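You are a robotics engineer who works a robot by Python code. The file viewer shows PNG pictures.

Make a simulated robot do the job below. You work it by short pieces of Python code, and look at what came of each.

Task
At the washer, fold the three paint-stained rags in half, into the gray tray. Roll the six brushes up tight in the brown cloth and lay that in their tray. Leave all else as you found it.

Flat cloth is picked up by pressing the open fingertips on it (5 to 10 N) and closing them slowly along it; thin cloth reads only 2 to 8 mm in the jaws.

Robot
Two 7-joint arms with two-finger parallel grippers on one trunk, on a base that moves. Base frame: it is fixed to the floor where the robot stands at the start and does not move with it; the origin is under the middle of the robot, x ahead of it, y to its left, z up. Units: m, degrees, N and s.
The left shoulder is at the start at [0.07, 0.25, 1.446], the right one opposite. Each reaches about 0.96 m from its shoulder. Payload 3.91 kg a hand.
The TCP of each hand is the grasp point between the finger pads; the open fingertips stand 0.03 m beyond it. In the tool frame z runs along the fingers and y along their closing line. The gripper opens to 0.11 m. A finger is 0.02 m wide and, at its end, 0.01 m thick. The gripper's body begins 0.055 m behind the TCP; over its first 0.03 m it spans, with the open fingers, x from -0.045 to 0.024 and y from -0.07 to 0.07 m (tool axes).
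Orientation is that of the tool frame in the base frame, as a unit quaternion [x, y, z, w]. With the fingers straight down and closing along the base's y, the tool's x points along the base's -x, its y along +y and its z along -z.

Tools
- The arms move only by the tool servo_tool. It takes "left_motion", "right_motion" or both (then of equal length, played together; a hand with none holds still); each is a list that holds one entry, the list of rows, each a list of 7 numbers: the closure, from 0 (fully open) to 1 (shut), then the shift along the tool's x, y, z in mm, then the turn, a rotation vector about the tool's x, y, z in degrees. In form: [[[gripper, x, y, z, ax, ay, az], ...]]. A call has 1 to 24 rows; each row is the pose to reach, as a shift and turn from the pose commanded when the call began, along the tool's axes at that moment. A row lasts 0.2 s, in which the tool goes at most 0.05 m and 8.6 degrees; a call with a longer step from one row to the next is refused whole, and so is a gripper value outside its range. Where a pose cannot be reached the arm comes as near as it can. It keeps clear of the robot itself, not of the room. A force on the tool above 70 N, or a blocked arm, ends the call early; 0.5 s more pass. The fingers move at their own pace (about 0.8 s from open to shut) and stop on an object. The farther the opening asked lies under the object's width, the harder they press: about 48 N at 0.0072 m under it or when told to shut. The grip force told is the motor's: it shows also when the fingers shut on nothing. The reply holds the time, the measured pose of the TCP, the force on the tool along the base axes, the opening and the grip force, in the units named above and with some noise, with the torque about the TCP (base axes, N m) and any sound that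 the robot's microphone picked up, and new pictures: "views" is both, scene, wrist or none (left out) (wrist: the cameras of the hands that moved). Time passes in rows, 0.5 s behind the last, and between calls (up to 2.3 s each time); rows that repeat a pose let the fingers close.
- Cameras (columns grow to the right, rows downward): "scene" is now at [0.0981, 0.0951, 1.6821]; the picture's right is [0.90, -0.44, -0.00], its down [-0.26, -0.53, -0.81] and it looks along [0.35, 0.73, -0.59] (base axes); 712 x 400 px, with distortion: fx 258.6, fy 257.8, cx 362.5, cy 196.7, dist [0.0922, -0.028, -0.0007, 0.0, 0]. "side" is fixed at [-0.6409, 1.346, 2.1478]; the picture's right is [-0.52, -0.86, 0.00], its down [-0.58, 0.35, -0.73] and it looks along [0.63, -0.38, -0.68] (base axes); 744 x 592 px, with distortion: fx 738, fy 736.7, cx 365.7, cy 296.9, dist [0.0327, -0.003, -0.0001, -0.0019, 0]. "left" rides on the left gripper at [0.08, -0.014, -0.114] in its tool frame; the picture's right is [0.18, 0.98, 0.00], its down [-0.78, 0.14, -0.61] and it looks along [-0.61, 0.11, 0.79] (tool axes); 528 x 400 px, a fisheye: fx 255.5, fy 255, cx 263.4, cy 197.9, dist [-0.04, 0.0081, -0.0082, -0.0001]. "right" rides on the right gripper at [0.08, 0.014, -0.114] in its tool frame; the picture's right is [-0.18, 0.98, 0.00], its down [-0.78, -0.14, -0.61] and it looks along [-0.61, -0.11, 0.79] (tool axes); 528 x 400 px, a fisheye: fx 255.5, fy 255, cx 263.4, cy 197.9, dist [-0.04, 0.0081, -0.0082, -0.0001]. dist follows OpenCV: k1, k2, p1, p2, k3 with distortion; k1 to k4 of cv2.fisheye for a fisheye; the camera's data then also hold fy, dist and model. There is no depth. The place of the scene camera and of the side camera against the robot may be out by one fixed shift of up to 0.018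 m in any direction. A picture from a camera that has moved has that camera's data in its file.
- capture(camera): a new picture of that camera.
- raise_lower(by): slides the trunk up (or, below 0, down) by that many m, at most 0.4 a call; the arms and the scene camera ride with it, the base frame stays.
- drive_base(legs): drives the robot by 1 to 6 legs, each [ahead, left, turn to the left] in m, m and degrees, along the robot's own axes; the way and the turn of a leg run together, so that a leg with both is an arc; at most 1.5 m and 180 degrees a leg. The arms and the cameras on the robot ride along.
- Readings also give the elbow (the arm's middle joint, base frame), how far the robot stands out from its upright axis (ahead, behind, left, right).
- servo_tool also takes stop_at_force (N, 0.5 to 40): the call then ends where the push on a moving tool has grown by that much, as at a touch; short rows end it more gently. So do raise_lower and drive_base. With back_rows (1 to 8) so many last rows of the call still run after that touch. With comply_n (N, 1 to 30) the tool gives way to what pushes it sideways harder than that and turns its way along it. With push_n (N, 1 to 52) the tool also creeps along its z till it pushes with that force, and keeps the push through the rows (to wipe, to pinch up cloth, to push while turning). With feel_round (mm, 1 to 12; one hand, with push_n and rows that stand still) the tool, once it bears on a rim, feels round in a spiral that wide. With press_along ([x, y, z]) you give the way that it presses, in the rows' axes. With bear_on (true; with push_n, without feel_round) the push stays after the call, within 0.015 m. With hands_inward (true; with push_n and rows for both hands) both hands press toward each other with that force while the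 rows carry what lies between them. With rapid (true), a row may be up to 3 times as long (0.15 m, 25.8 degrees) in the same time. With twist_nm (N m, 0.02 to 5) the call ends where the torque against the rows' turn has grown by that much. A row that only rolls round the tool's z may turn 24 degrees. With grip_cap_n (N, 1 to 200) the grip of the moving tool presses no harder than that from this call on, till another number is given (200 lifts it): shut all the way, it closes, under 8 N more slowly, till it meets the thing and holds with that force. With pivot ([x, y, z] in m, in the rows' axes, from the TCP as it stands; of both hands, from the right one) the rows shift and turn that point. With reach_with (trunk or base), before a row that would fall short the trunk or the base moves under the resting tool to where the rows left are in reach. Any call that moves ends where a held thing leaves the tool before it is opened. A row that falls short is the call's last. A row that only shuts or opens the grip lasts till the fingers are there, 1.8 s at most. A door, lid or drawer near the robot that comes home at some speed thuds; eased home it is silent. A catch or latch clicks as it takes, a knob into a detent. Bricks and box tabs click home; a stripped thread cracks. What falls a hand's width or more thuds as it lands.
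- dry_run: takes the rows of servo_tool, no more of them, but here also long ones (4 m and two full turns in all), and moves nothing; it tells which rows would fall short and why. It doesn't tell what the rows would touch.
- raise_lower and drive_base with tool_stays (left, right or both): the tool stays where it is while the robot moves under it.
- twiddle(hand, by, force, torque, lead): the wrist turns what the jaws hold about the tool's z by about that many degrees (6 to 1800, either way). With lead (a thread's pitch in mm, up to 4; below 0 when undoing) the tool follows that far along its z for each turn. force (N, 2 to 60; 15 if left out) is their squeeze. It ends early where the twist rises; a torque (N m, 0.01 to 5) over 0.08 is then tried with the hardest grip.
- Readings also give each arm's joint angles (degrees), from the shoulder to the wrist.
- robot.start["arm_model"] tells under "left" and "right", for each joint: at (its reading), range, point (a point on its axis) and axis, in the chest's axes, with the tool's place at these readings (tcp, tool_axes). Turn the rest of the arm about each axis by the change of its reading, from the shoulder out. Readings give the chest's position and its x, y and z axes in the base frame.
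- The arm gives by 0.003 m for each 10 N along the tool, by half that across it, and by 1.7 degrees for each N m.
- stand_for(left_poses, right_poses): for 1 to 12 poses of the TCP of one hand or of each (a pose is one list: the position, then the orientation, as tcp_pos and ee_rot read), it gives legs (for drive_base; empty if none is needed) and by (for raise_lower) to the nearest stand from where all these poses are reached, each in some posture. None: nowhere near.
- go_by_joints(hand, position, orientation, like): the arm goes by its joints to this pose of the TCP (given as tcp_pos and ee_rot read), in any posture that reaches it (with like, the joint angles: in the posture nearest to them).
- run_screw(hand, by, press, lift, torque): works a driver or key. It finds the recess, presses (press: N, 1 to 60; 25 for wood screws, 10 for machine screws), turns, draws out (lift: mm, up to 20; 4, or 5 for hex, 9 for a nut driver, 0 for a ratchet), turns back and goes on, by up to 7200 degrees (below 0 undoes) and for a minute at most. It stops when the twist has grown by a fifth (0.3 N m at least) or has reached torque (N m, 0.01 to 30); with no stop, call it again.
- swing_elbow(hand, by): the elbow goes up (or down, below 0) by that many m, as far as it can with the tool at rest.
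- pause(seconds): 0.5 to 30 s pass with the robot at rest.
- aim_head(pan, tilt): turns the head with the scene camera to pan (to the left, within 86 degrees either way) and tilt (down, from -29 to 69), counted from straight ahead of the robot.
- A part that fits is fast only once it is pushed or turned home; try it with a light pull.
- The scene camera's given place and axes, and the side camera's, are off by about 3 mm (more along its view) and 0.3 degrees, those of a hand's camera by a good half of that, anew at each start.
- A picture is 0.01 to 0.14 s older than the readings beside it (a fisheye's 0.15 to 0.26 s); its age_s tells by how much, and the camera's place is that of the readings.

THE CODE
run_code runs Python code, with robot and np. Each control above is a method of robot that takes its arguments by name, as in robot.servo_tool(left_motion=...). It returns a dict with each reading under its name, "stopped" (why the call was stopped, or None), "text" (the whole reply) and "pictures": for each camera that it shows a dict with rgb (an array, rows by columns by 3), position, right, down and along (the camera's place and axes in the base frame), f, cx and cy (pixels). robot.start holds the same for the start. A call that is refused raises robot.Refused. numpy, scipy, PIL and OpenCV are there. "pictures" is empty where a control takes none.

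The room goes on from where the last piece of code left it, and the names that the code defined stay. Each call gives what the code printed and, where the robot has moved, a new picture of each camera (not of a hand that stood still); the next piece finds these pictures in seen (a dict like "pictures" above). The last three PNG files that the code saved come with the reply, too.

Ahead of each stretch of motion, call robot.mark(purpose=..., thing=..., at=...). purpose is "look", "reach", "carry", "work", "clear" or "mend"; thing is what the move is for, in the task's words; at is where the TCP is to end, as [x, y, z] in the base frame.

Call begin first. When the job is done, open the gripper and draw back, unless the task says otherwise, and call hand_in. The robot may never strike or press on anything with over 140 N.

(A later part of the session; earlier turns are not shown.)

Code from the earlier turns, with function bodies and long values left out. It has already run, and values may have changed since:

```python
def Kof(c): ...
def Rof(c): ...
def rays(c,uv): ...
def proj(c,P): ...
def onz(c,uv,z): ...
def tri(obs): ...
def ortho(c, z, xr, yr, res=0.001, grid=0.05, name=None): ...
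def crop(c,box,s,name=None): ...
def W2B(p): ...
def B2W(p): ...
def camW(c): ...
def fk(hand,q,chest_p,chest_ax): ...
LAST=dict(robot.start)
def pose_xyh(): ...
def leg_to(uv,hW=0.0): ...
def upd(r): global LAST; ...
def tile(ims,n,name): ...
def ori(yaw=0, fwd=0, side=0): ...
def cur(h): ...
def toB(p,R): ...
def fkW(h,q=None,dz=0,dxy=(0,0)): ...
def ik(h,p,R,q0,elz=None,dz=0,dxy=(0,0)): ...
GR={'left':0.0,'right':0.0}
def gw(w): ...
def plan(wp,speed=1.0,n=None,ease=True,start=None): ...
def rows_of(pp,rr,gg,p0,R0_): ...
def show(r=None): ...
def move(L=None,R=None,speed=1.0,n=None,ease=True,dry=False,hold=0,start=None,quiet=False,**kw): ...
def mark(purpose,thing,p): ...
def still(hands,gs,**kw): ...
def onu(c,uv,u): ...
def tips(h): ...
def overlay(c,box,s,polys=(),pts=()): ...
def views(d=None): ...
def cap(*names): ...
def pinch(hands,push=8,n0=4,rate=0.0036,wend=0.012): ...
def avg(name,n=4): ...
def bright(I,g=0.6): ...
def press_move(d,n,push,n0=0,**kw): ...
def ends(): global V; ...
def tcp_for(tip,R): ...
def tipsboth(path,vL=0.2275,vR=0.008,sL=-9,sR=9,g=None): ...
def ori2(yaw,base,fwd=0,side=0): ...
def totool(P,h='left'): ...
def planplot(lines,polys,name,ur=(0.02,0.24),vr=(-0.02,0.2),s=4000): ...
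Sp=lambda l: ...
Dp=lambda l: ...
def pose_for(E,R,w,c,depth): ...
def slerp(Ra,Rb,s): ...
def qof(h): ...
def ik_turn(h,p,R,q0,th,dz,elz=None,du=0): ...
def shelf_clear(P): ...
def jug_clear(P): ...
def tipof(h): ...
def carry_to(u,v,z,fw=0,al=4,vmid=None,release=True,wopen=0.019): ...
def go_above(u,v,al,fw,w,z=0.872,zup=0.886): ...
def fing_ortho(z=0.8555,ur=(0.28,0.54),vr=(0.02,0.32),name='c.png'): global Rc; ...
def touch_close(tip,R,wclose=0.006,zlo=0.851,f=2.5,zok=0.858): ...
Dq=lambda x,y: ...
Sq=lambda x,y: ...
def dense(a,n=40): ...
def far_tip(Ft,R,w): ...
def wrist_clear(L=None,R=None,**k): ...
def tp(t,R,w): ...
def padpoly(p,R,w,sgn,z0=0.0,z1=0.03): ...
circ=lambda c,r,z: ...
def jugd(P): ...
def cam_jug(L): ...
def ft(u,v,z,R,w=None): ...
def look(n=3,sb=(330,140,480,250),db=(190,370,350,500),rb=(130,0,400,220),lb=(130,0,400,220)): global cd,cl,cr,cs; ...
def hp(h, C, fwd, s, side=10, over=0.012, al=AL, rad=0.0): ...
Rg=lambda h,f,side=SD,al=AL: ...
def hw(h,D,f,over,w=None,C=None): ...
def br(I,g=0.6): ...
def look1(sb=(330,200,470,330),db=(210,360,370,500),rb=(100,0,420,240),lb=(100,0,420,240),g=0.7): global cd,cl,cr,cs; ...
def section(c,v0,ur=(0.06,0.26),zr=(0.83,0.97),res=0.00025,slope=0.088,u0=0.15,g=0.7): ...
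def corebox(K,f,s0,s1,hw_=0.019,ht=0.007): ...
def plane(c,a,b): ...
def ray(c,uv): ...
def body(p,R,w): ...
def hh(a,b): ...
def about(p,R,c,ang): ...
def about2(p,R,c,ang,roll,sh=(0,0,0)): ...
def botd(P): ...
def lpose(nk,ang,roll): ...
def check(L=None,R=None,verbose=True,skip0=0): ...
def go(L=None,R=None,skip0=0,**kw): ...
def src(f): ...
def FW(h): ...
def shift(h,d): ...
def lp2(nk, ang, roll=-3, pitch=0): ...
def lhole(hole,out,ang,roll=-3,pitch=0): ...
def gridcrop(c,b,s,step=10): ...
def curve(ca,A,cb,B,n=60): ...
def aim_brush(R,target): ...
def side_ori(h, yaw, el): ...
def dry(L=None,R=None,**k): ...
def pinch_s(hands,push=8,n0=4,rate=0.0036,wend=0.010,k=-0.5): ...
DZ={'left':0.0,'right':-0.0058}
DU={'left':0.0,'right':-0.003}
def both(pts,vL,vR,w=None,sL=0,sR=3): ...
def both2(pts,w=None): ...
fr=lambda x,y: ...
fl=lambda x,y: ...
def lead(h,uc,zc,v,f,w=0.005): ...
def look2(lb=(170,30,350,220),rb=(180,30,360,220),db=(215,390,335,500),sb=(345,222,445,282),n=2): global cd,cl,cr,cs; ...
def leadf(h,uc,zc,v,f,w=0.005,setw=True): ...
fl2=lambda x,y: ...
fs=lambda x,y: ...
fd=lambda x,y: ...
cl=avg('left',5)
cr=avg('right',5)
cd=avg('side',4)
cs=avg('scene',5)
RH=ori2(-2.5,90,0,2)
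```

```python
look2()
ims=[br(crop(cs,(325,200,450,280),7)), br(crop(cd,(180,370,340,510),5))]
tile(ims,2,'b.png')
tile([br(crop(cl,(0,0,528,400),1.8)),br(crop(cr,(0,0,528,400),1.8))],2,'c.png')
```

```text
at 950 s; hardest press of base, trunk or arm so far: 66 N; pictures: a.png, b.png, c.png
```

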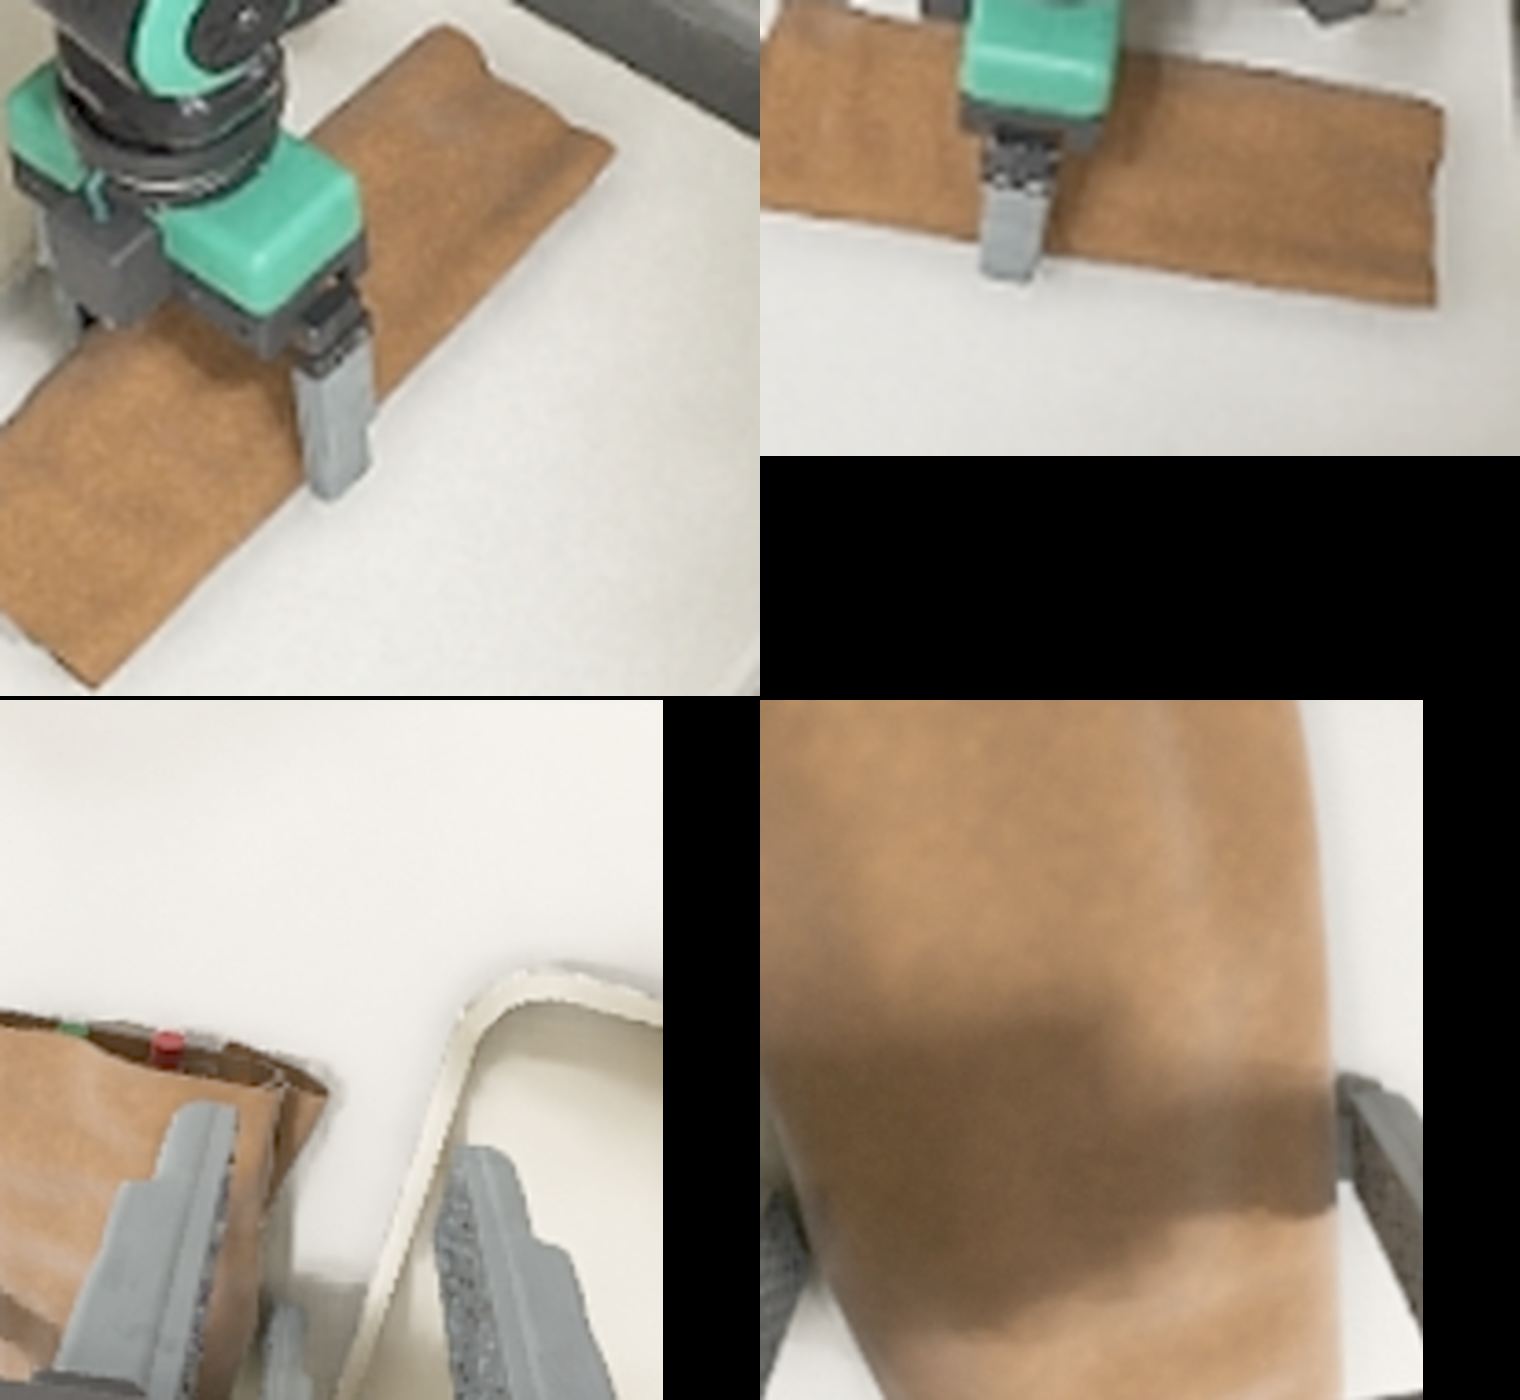

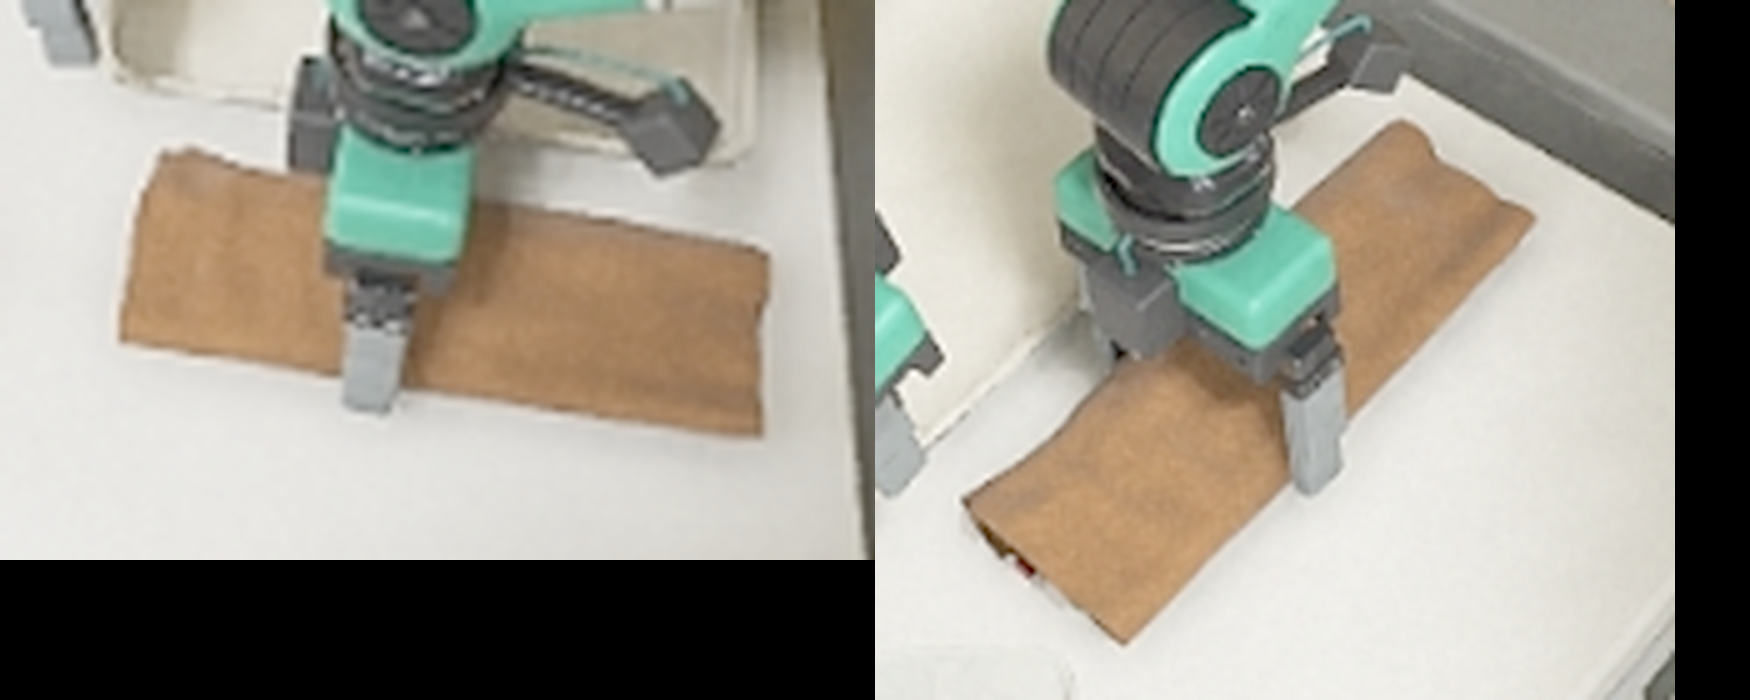

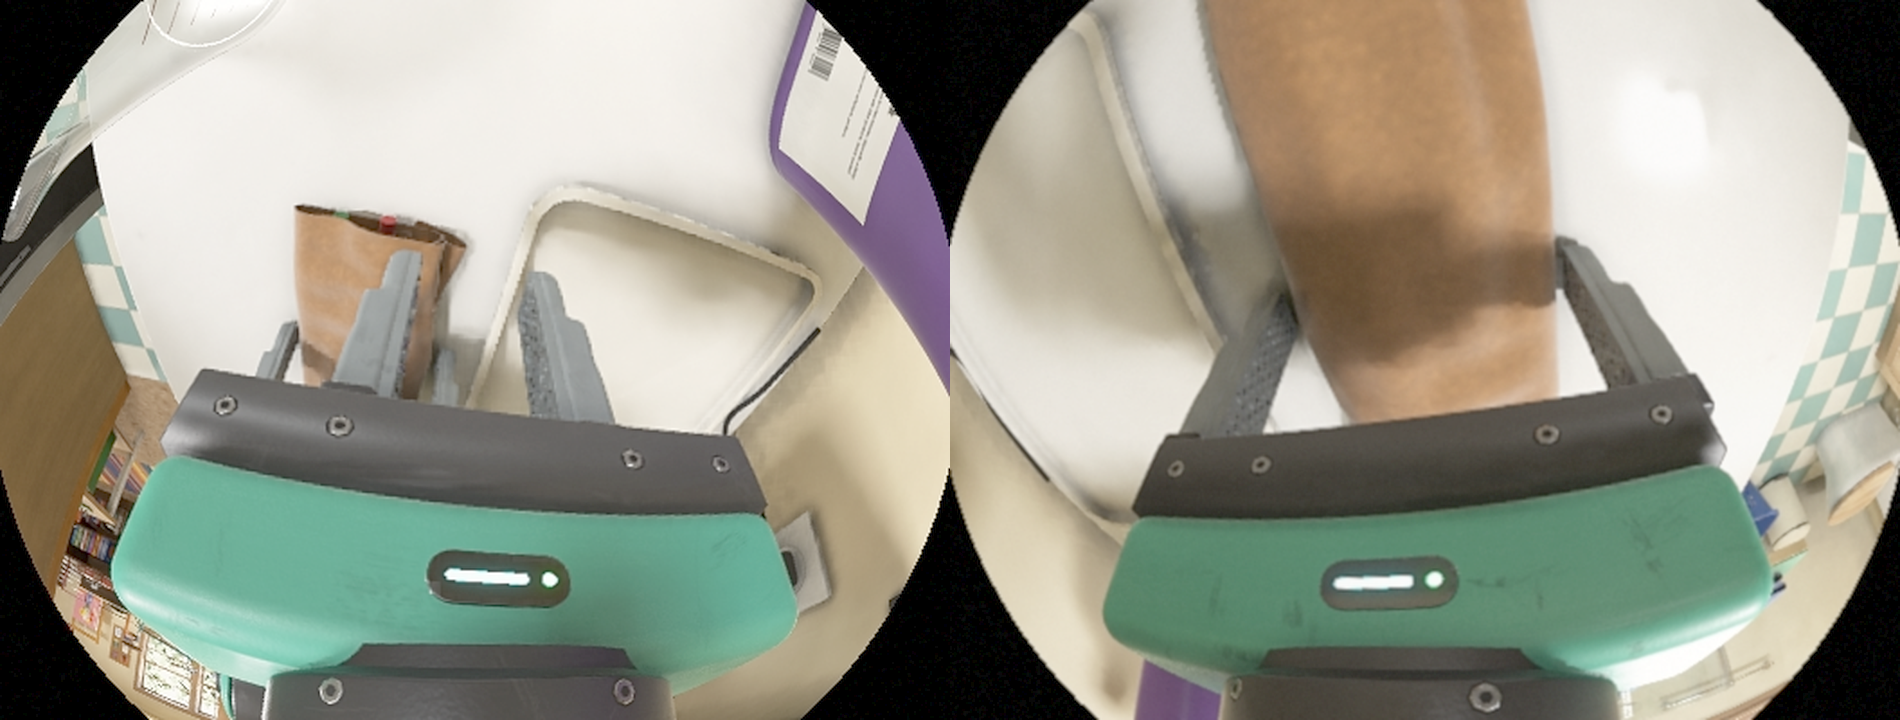

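```python
np.set_printoptions(precision=4,suppress=True)
print(cur('right'))
print(ft(0.2,0.2,0.86,ori2(0,90,30,0),0.05))
print(ori2(0,90,0,0), ori2(0,90,30,0), ori2(0,-90,30,0))
print(both([(0.2,0.86,10)],0.25,0.12,0.02))
print(lead('left',0.2,0.87,0.25,10), leadf('left',0.2,0.87,0.25,10))
print(GR, LAST.keys() if hasattr(LAST,'keys') else type(LAST))
```

```text
(array([0.211 , 0.199 , 0.8796]), Rotation.from_matrix(array([[-0.0436, -0.9991,  0.0006],
                            [-0.9985,  0.0436,  0.0333],
                            [-0.0333,  0.0008, -0.9994]])))
(array([0.185, 0.2  , 0.886]), Rotation.from_matrix(array([[-0.   , -0.866,  0.5  ],
                            [-1.   ,  0.   ,  0.   ],
                            [-0.   , -0.5  , -0.866]])), 0.5454545454545454)
Rotation.from_matrix(array([[-0., -1.,  0.],
                            [-1.,  0.,  0.],
                            [-0.,  0., -1.]])) Rotation.from_matrix(array([[-0.   , -0.866,  0.5  ],
                            [-1.   ,  0.   ,  0.   ],
                            [-0.   , -0.5  , -0.866]])) Rotation.from_matrix(array([[-0.   ,  0.866,  0.5  ],
                            [ 1.   ,  0.   ,  0.   ],
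                            [-0.   ,  0.5  , -0.866]]))
([(array([0.1948, 0.25  , 0.8895]), Rotation.from_matrix(array([[-0.    ,  0.9848,  0.1736],
                            [ 1.    ,  0.    ,  0.    ],
                            [-0.    ,  0.1736, -0.9848]])), 0.8181818181818181)], [(array([0.1928, 0.1184, 0.8837]), Rotation.from_matrix(array([[ 0.0091, -0.9848,  0.1734],
                            [-0.9986,  0.    ,  0.0523],
                            [-0.0515, -0.1736, -0.9835]])), 0.8181818181818181)])
(array([0.2071, 0.25  , 0.9017]), Rotation.from_matrix(array([[-0.    ,  0.9848,  0.1736],
                            [ 1.    ,  0.    ,  0.    ],
                            [-0.    ,  0.1736, -0.9848]])), None) (array([0.1825, 0.25  , 0.8974]), Rotation.from_matrix(array([[-0.    ,  0.9848,  0.1736],
                            [ 1.    ,  0.    ,  0.    ],
                            [-0.    ,  0.1736, -0.9848]])), 0.9545454545454546)
{'left': 0.6818181818181818, 'right': 0.08181818181818179} dict_keys(['stopped', 'text', 'time_s', 'left_tcp_pos', 'left_ee_rot', 'left_wrist_force', 'left_wrist_torque', 'left_grip_width', 'left_grip_force', 'left_joint angles', 'left_elbow', 'right_tcp_pos', 'right_ee_rot', 'right_wrist_force', 'right_wrist_torque', 'right_grip_width', 'right_grip_force', 'right_joint angles', 'right_elbow', 'trunk travel left (down, up)', 'robot x, y, heading', 'stands out', 'chest position', 'chest axes', 'head pan, tilt', 'pictures', 'arm_model', "left joints allow a turn about the tool's z of", "right joints allow a turn about the tool's z of", 'left_mean force', 'right_mean force', 'stopped in row 3 (left hand)', 'stopped in row 5 (right hand)', 'stopped in row 3 (right hand)', 'stopped in row 6 (right hand)', 'the right wrist leant on something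, up to 19 N', 'stops so far', 'stopped in row 4 (right hand)', 'stopped in row 10 (left hand)', 'the right forearm leant on something, up to 67 N', 'hardest press of base, trunk or arm so far', 'stopped in row 7 (right hand)', 'the right forearm leant on something, up to 24 N', 'stopped in row 14 (right hand)', 'stopped in row 13 (right hand)', 'stopped in row 9 (left hand)', 'stopped in row 4 (left hand)', 'stopped in row 12 (left hand)', 'stopped in row 5 (left hand)'])
at 950 s; hardest press of base, trunk or arm so far: 66 N; pictures: none, as the robot has not moved
```

```python
RH=ori2(-2.5,90,0,2)
mark('mend','brown cloth with the brushes',(0.227,0.199,0.88))
r=go(R=[ft(0.227,0.1993,0.8496,RH,0.052)],n=16,ease=False,grip_cap_n=16,quiet=True)
r=still(['right'],[1.0,1.0,1.0],grip_cap_n=16)
look2(lb=(130,60,310,240),rb=(120,20,360,260))
```

```text
{'right': {'shelf': 0.128, 'jug': 0.142, 'bottle': 0.193, 'armjug': 0.208}} hands 0.071 OK
L [0.2674 0.3405 0.9745] z [ 0.01 -0.14 -0.99] y [1.   0.   0.01] F [ 0.4 -0.1 -0.5] w 0.036 gf 0.0 q [  90   25 -108   84   97  -65  -41] el [0.02 0.63 1.28]
R [0.2267 0.1985 0.8795] z [-0.    0.03 -1.  ] y [-1.    0.04  0.  ] F [-0.1 -0.4  0. ] w 0.0508 gf 14.2 q [  85   18 -117   87   87  -60   -8] el [ 0.14 -0.12  1.25]
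t 955.1 chest z 1.2916 stopped None ["right joints allow a turn about the tool's z of: [180.0, -160.0]", 'hardest press of base, trunk or arm so far: 66 N', 'stops so far: 2']
at 955 s; hardest press of base, trunk or arm so far: 66 N; pictures: scene, right, side, a.png
```

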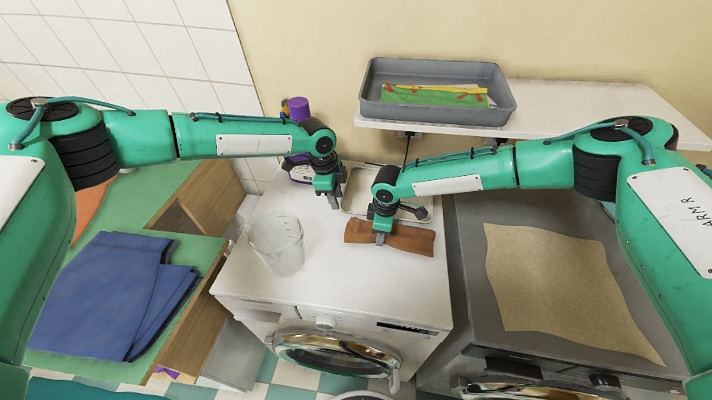

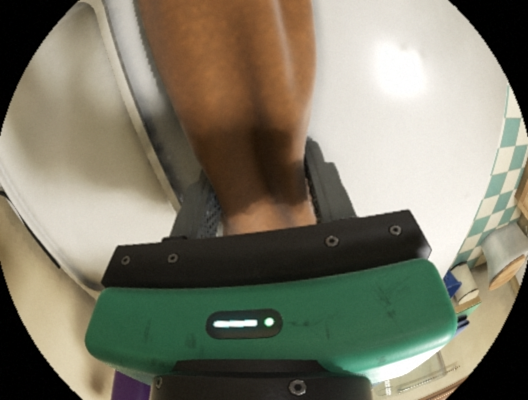

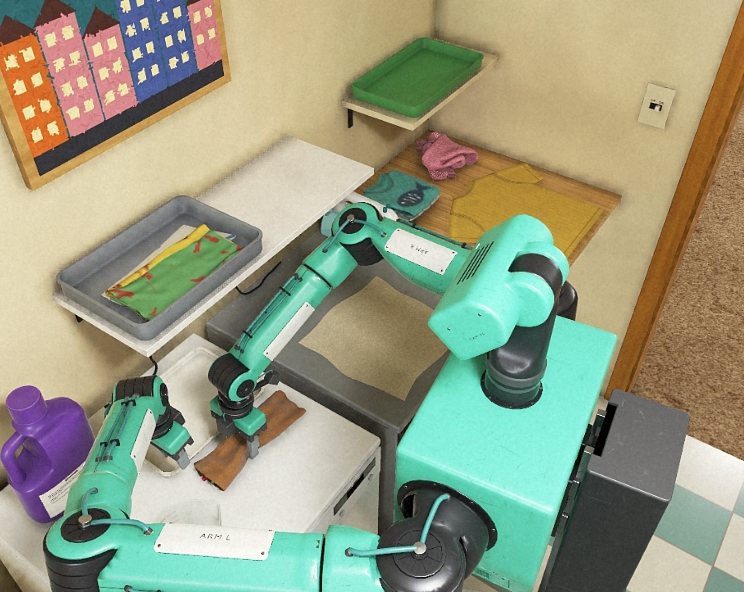

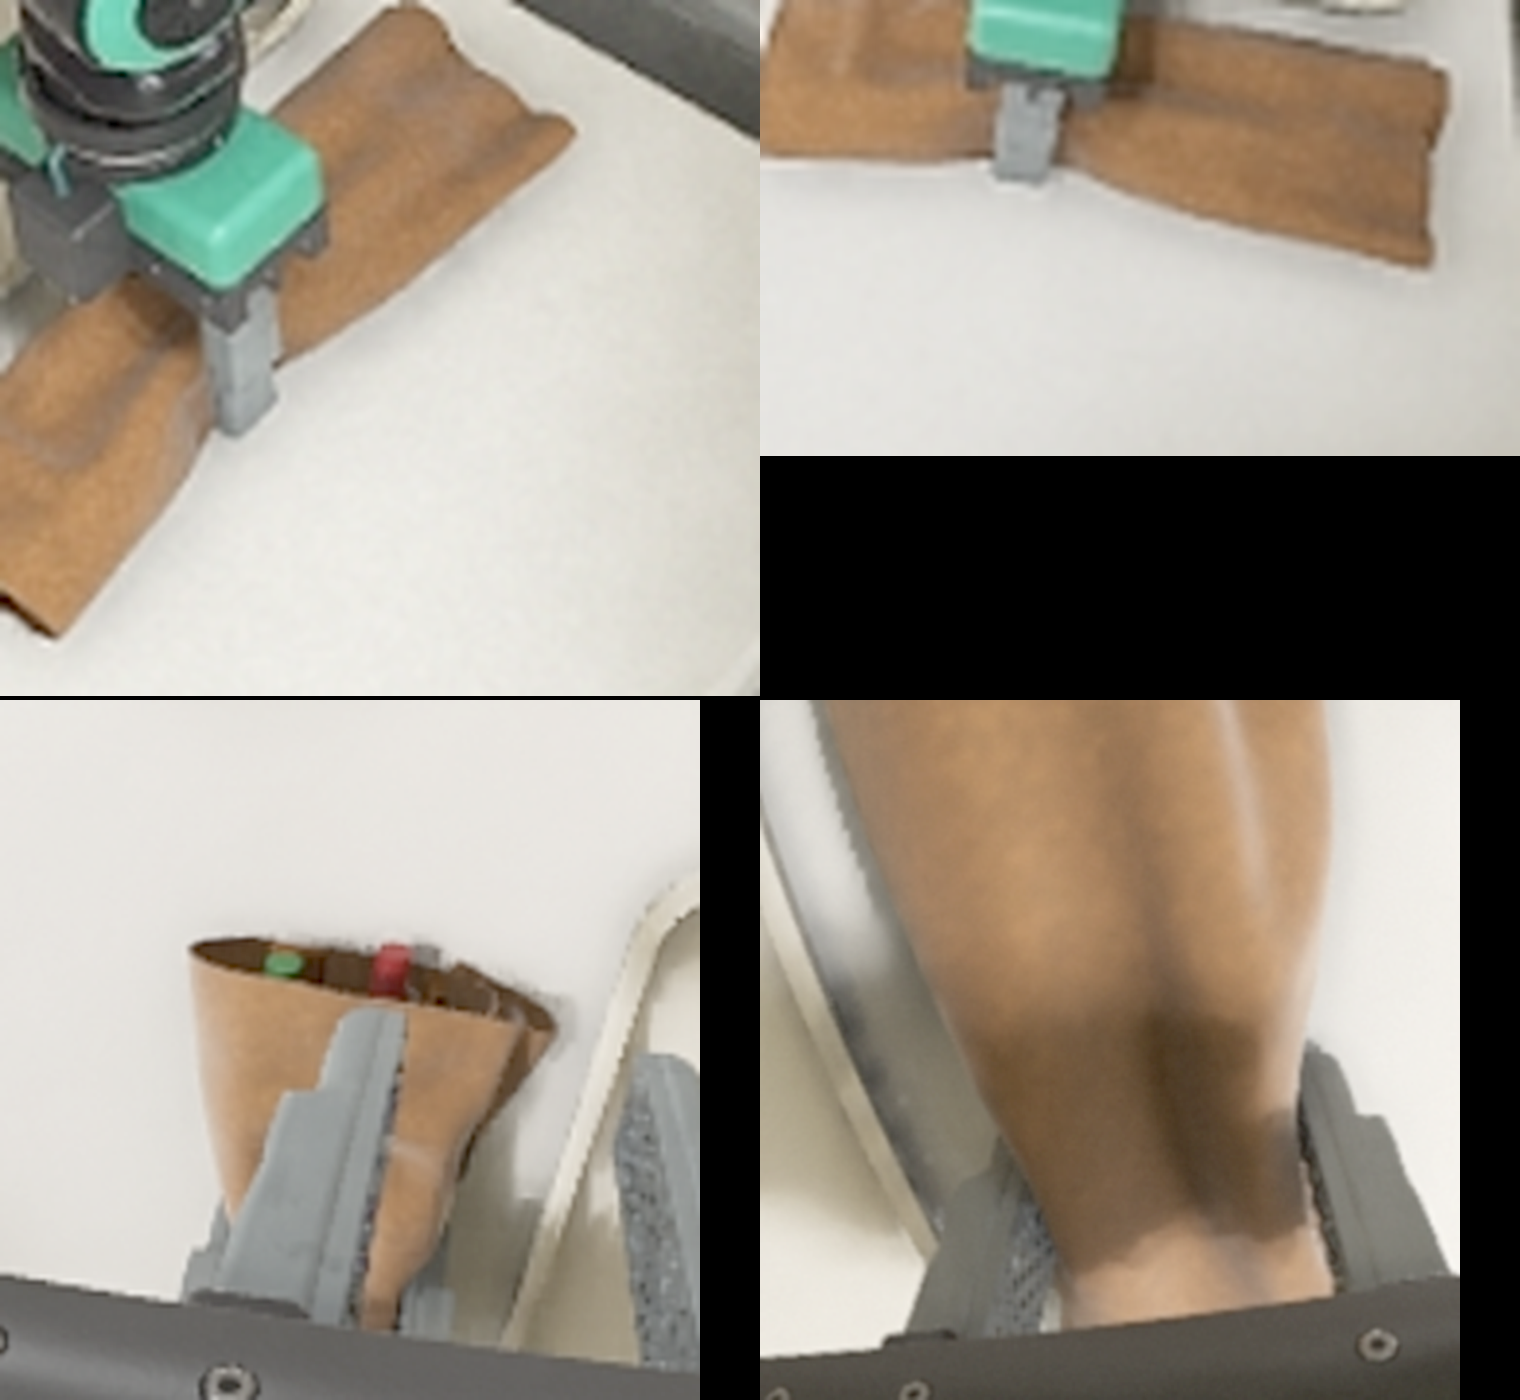

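```python
mark('mend','brown cloth with the brushes',(0.19,0.2,0.88))
o=lambda f: ori2(-2.5,90,f,2)
Rw=[ft(0.236,0.199,0.880,o(20)),ft(0.246,0.199,0.908,o(40)),ft(0.226,0.200,0.890,o(34)),ft(0.203,0.201,0.868,o(18)),ft(0.188,0.201,0.8515,o(0))]
r=go(R=Rw,n=17,grip_cap_n=16)
look2(lb=(90,60,310,260),rb=(120,20,360,260))
```

```text
{'right': {'shelf': 0.135, 'jug': 0.126, 'bottle': 0.195, 'armjug': 0.191}} hands 0.072 OK
L [0.2674 0.3405 0.9742] z [ 0.01 -0.14 -0.99] y [1.   0.   0.01] F [-0.   0.2 -0.4] w 0.036 gf 0.0 q [  90   25 -109   84   97  -65  -41] el [0.02 0.62 1.28]
R [0.2261 0.1985 0.92  ] z [ 0.47  0.02 -0.88] y [-0.88  0.04 -0.47] F [ 0.  -0.2 -0.2] w 0.0354 gf 0.1 q [  91   17 -124  103   51  -63   24] el [ 0.15 -0.12  1.29]
t 957.2 chest z 1.2934 stopped stopped in row 7 (right hand): the held thing left the tool; the commanded pose is now the measured one ["right joints allow a turn about the tool's z of: [230.0, -210.0]", 'hardest press of base, trunk or arm so far: 66 N', 'stops so far: 2', 'stopped in row 7 (right hand): the held thing left the tool; the commanded pose is now the measured one']
at 958 s; hardest press of base, trunk or arm so far: 66 N; pictures: scene, right, side, a.png
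```

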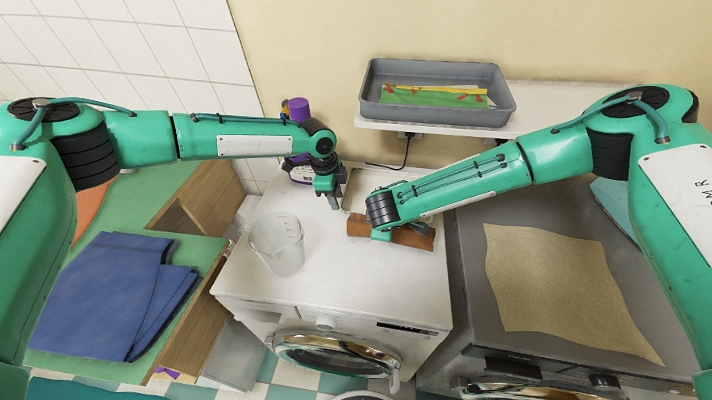

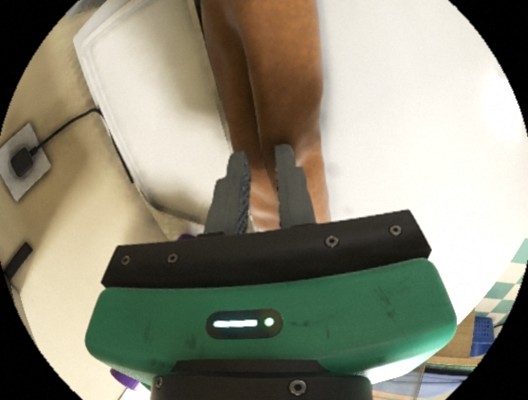

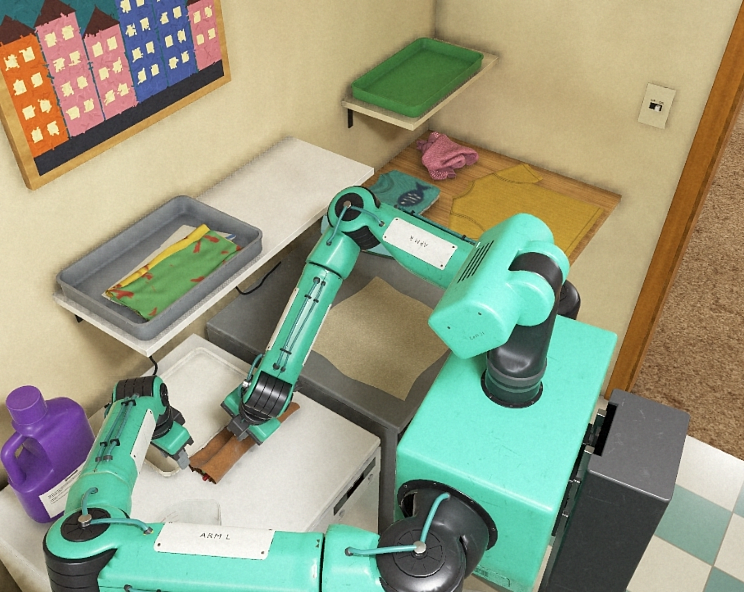

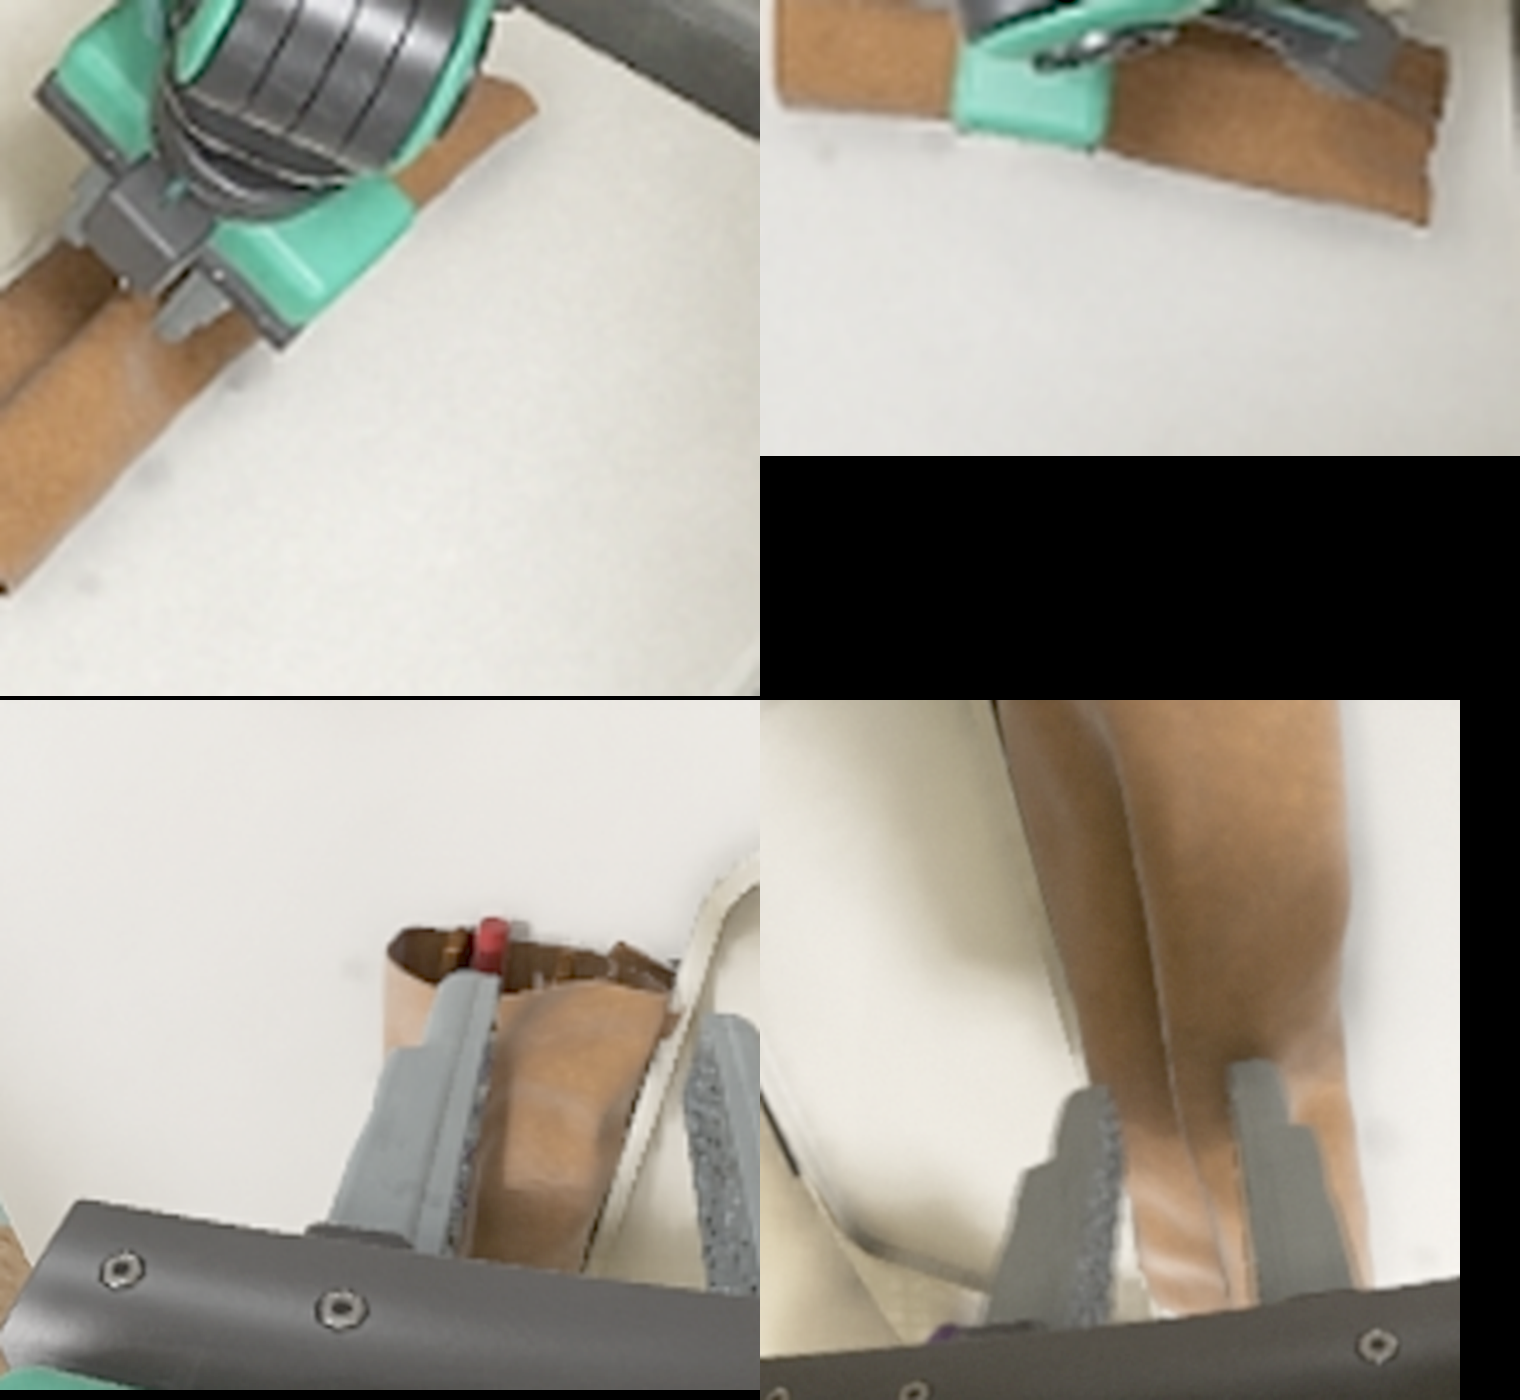

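```python
look2(n=3)
print(tipof('right'),LAST['right_grip_width'])
tile([gridcrop(cl,(150,90,290,230),6.5),gridcrop(cr,(160,0,360,240),4)],2,'b.png')
tile([gridcrop(cs,(335,200,450,265),8),gridcrop(cd,(180,385,320,500),6.5)],2,'c.png')
```

```text
[0.2403 0.199  0.8936] 0.0354
at 959 s; hardest press of base, trunk or arm so far: 66 N; pictures: a.png, b.png, c.png
```

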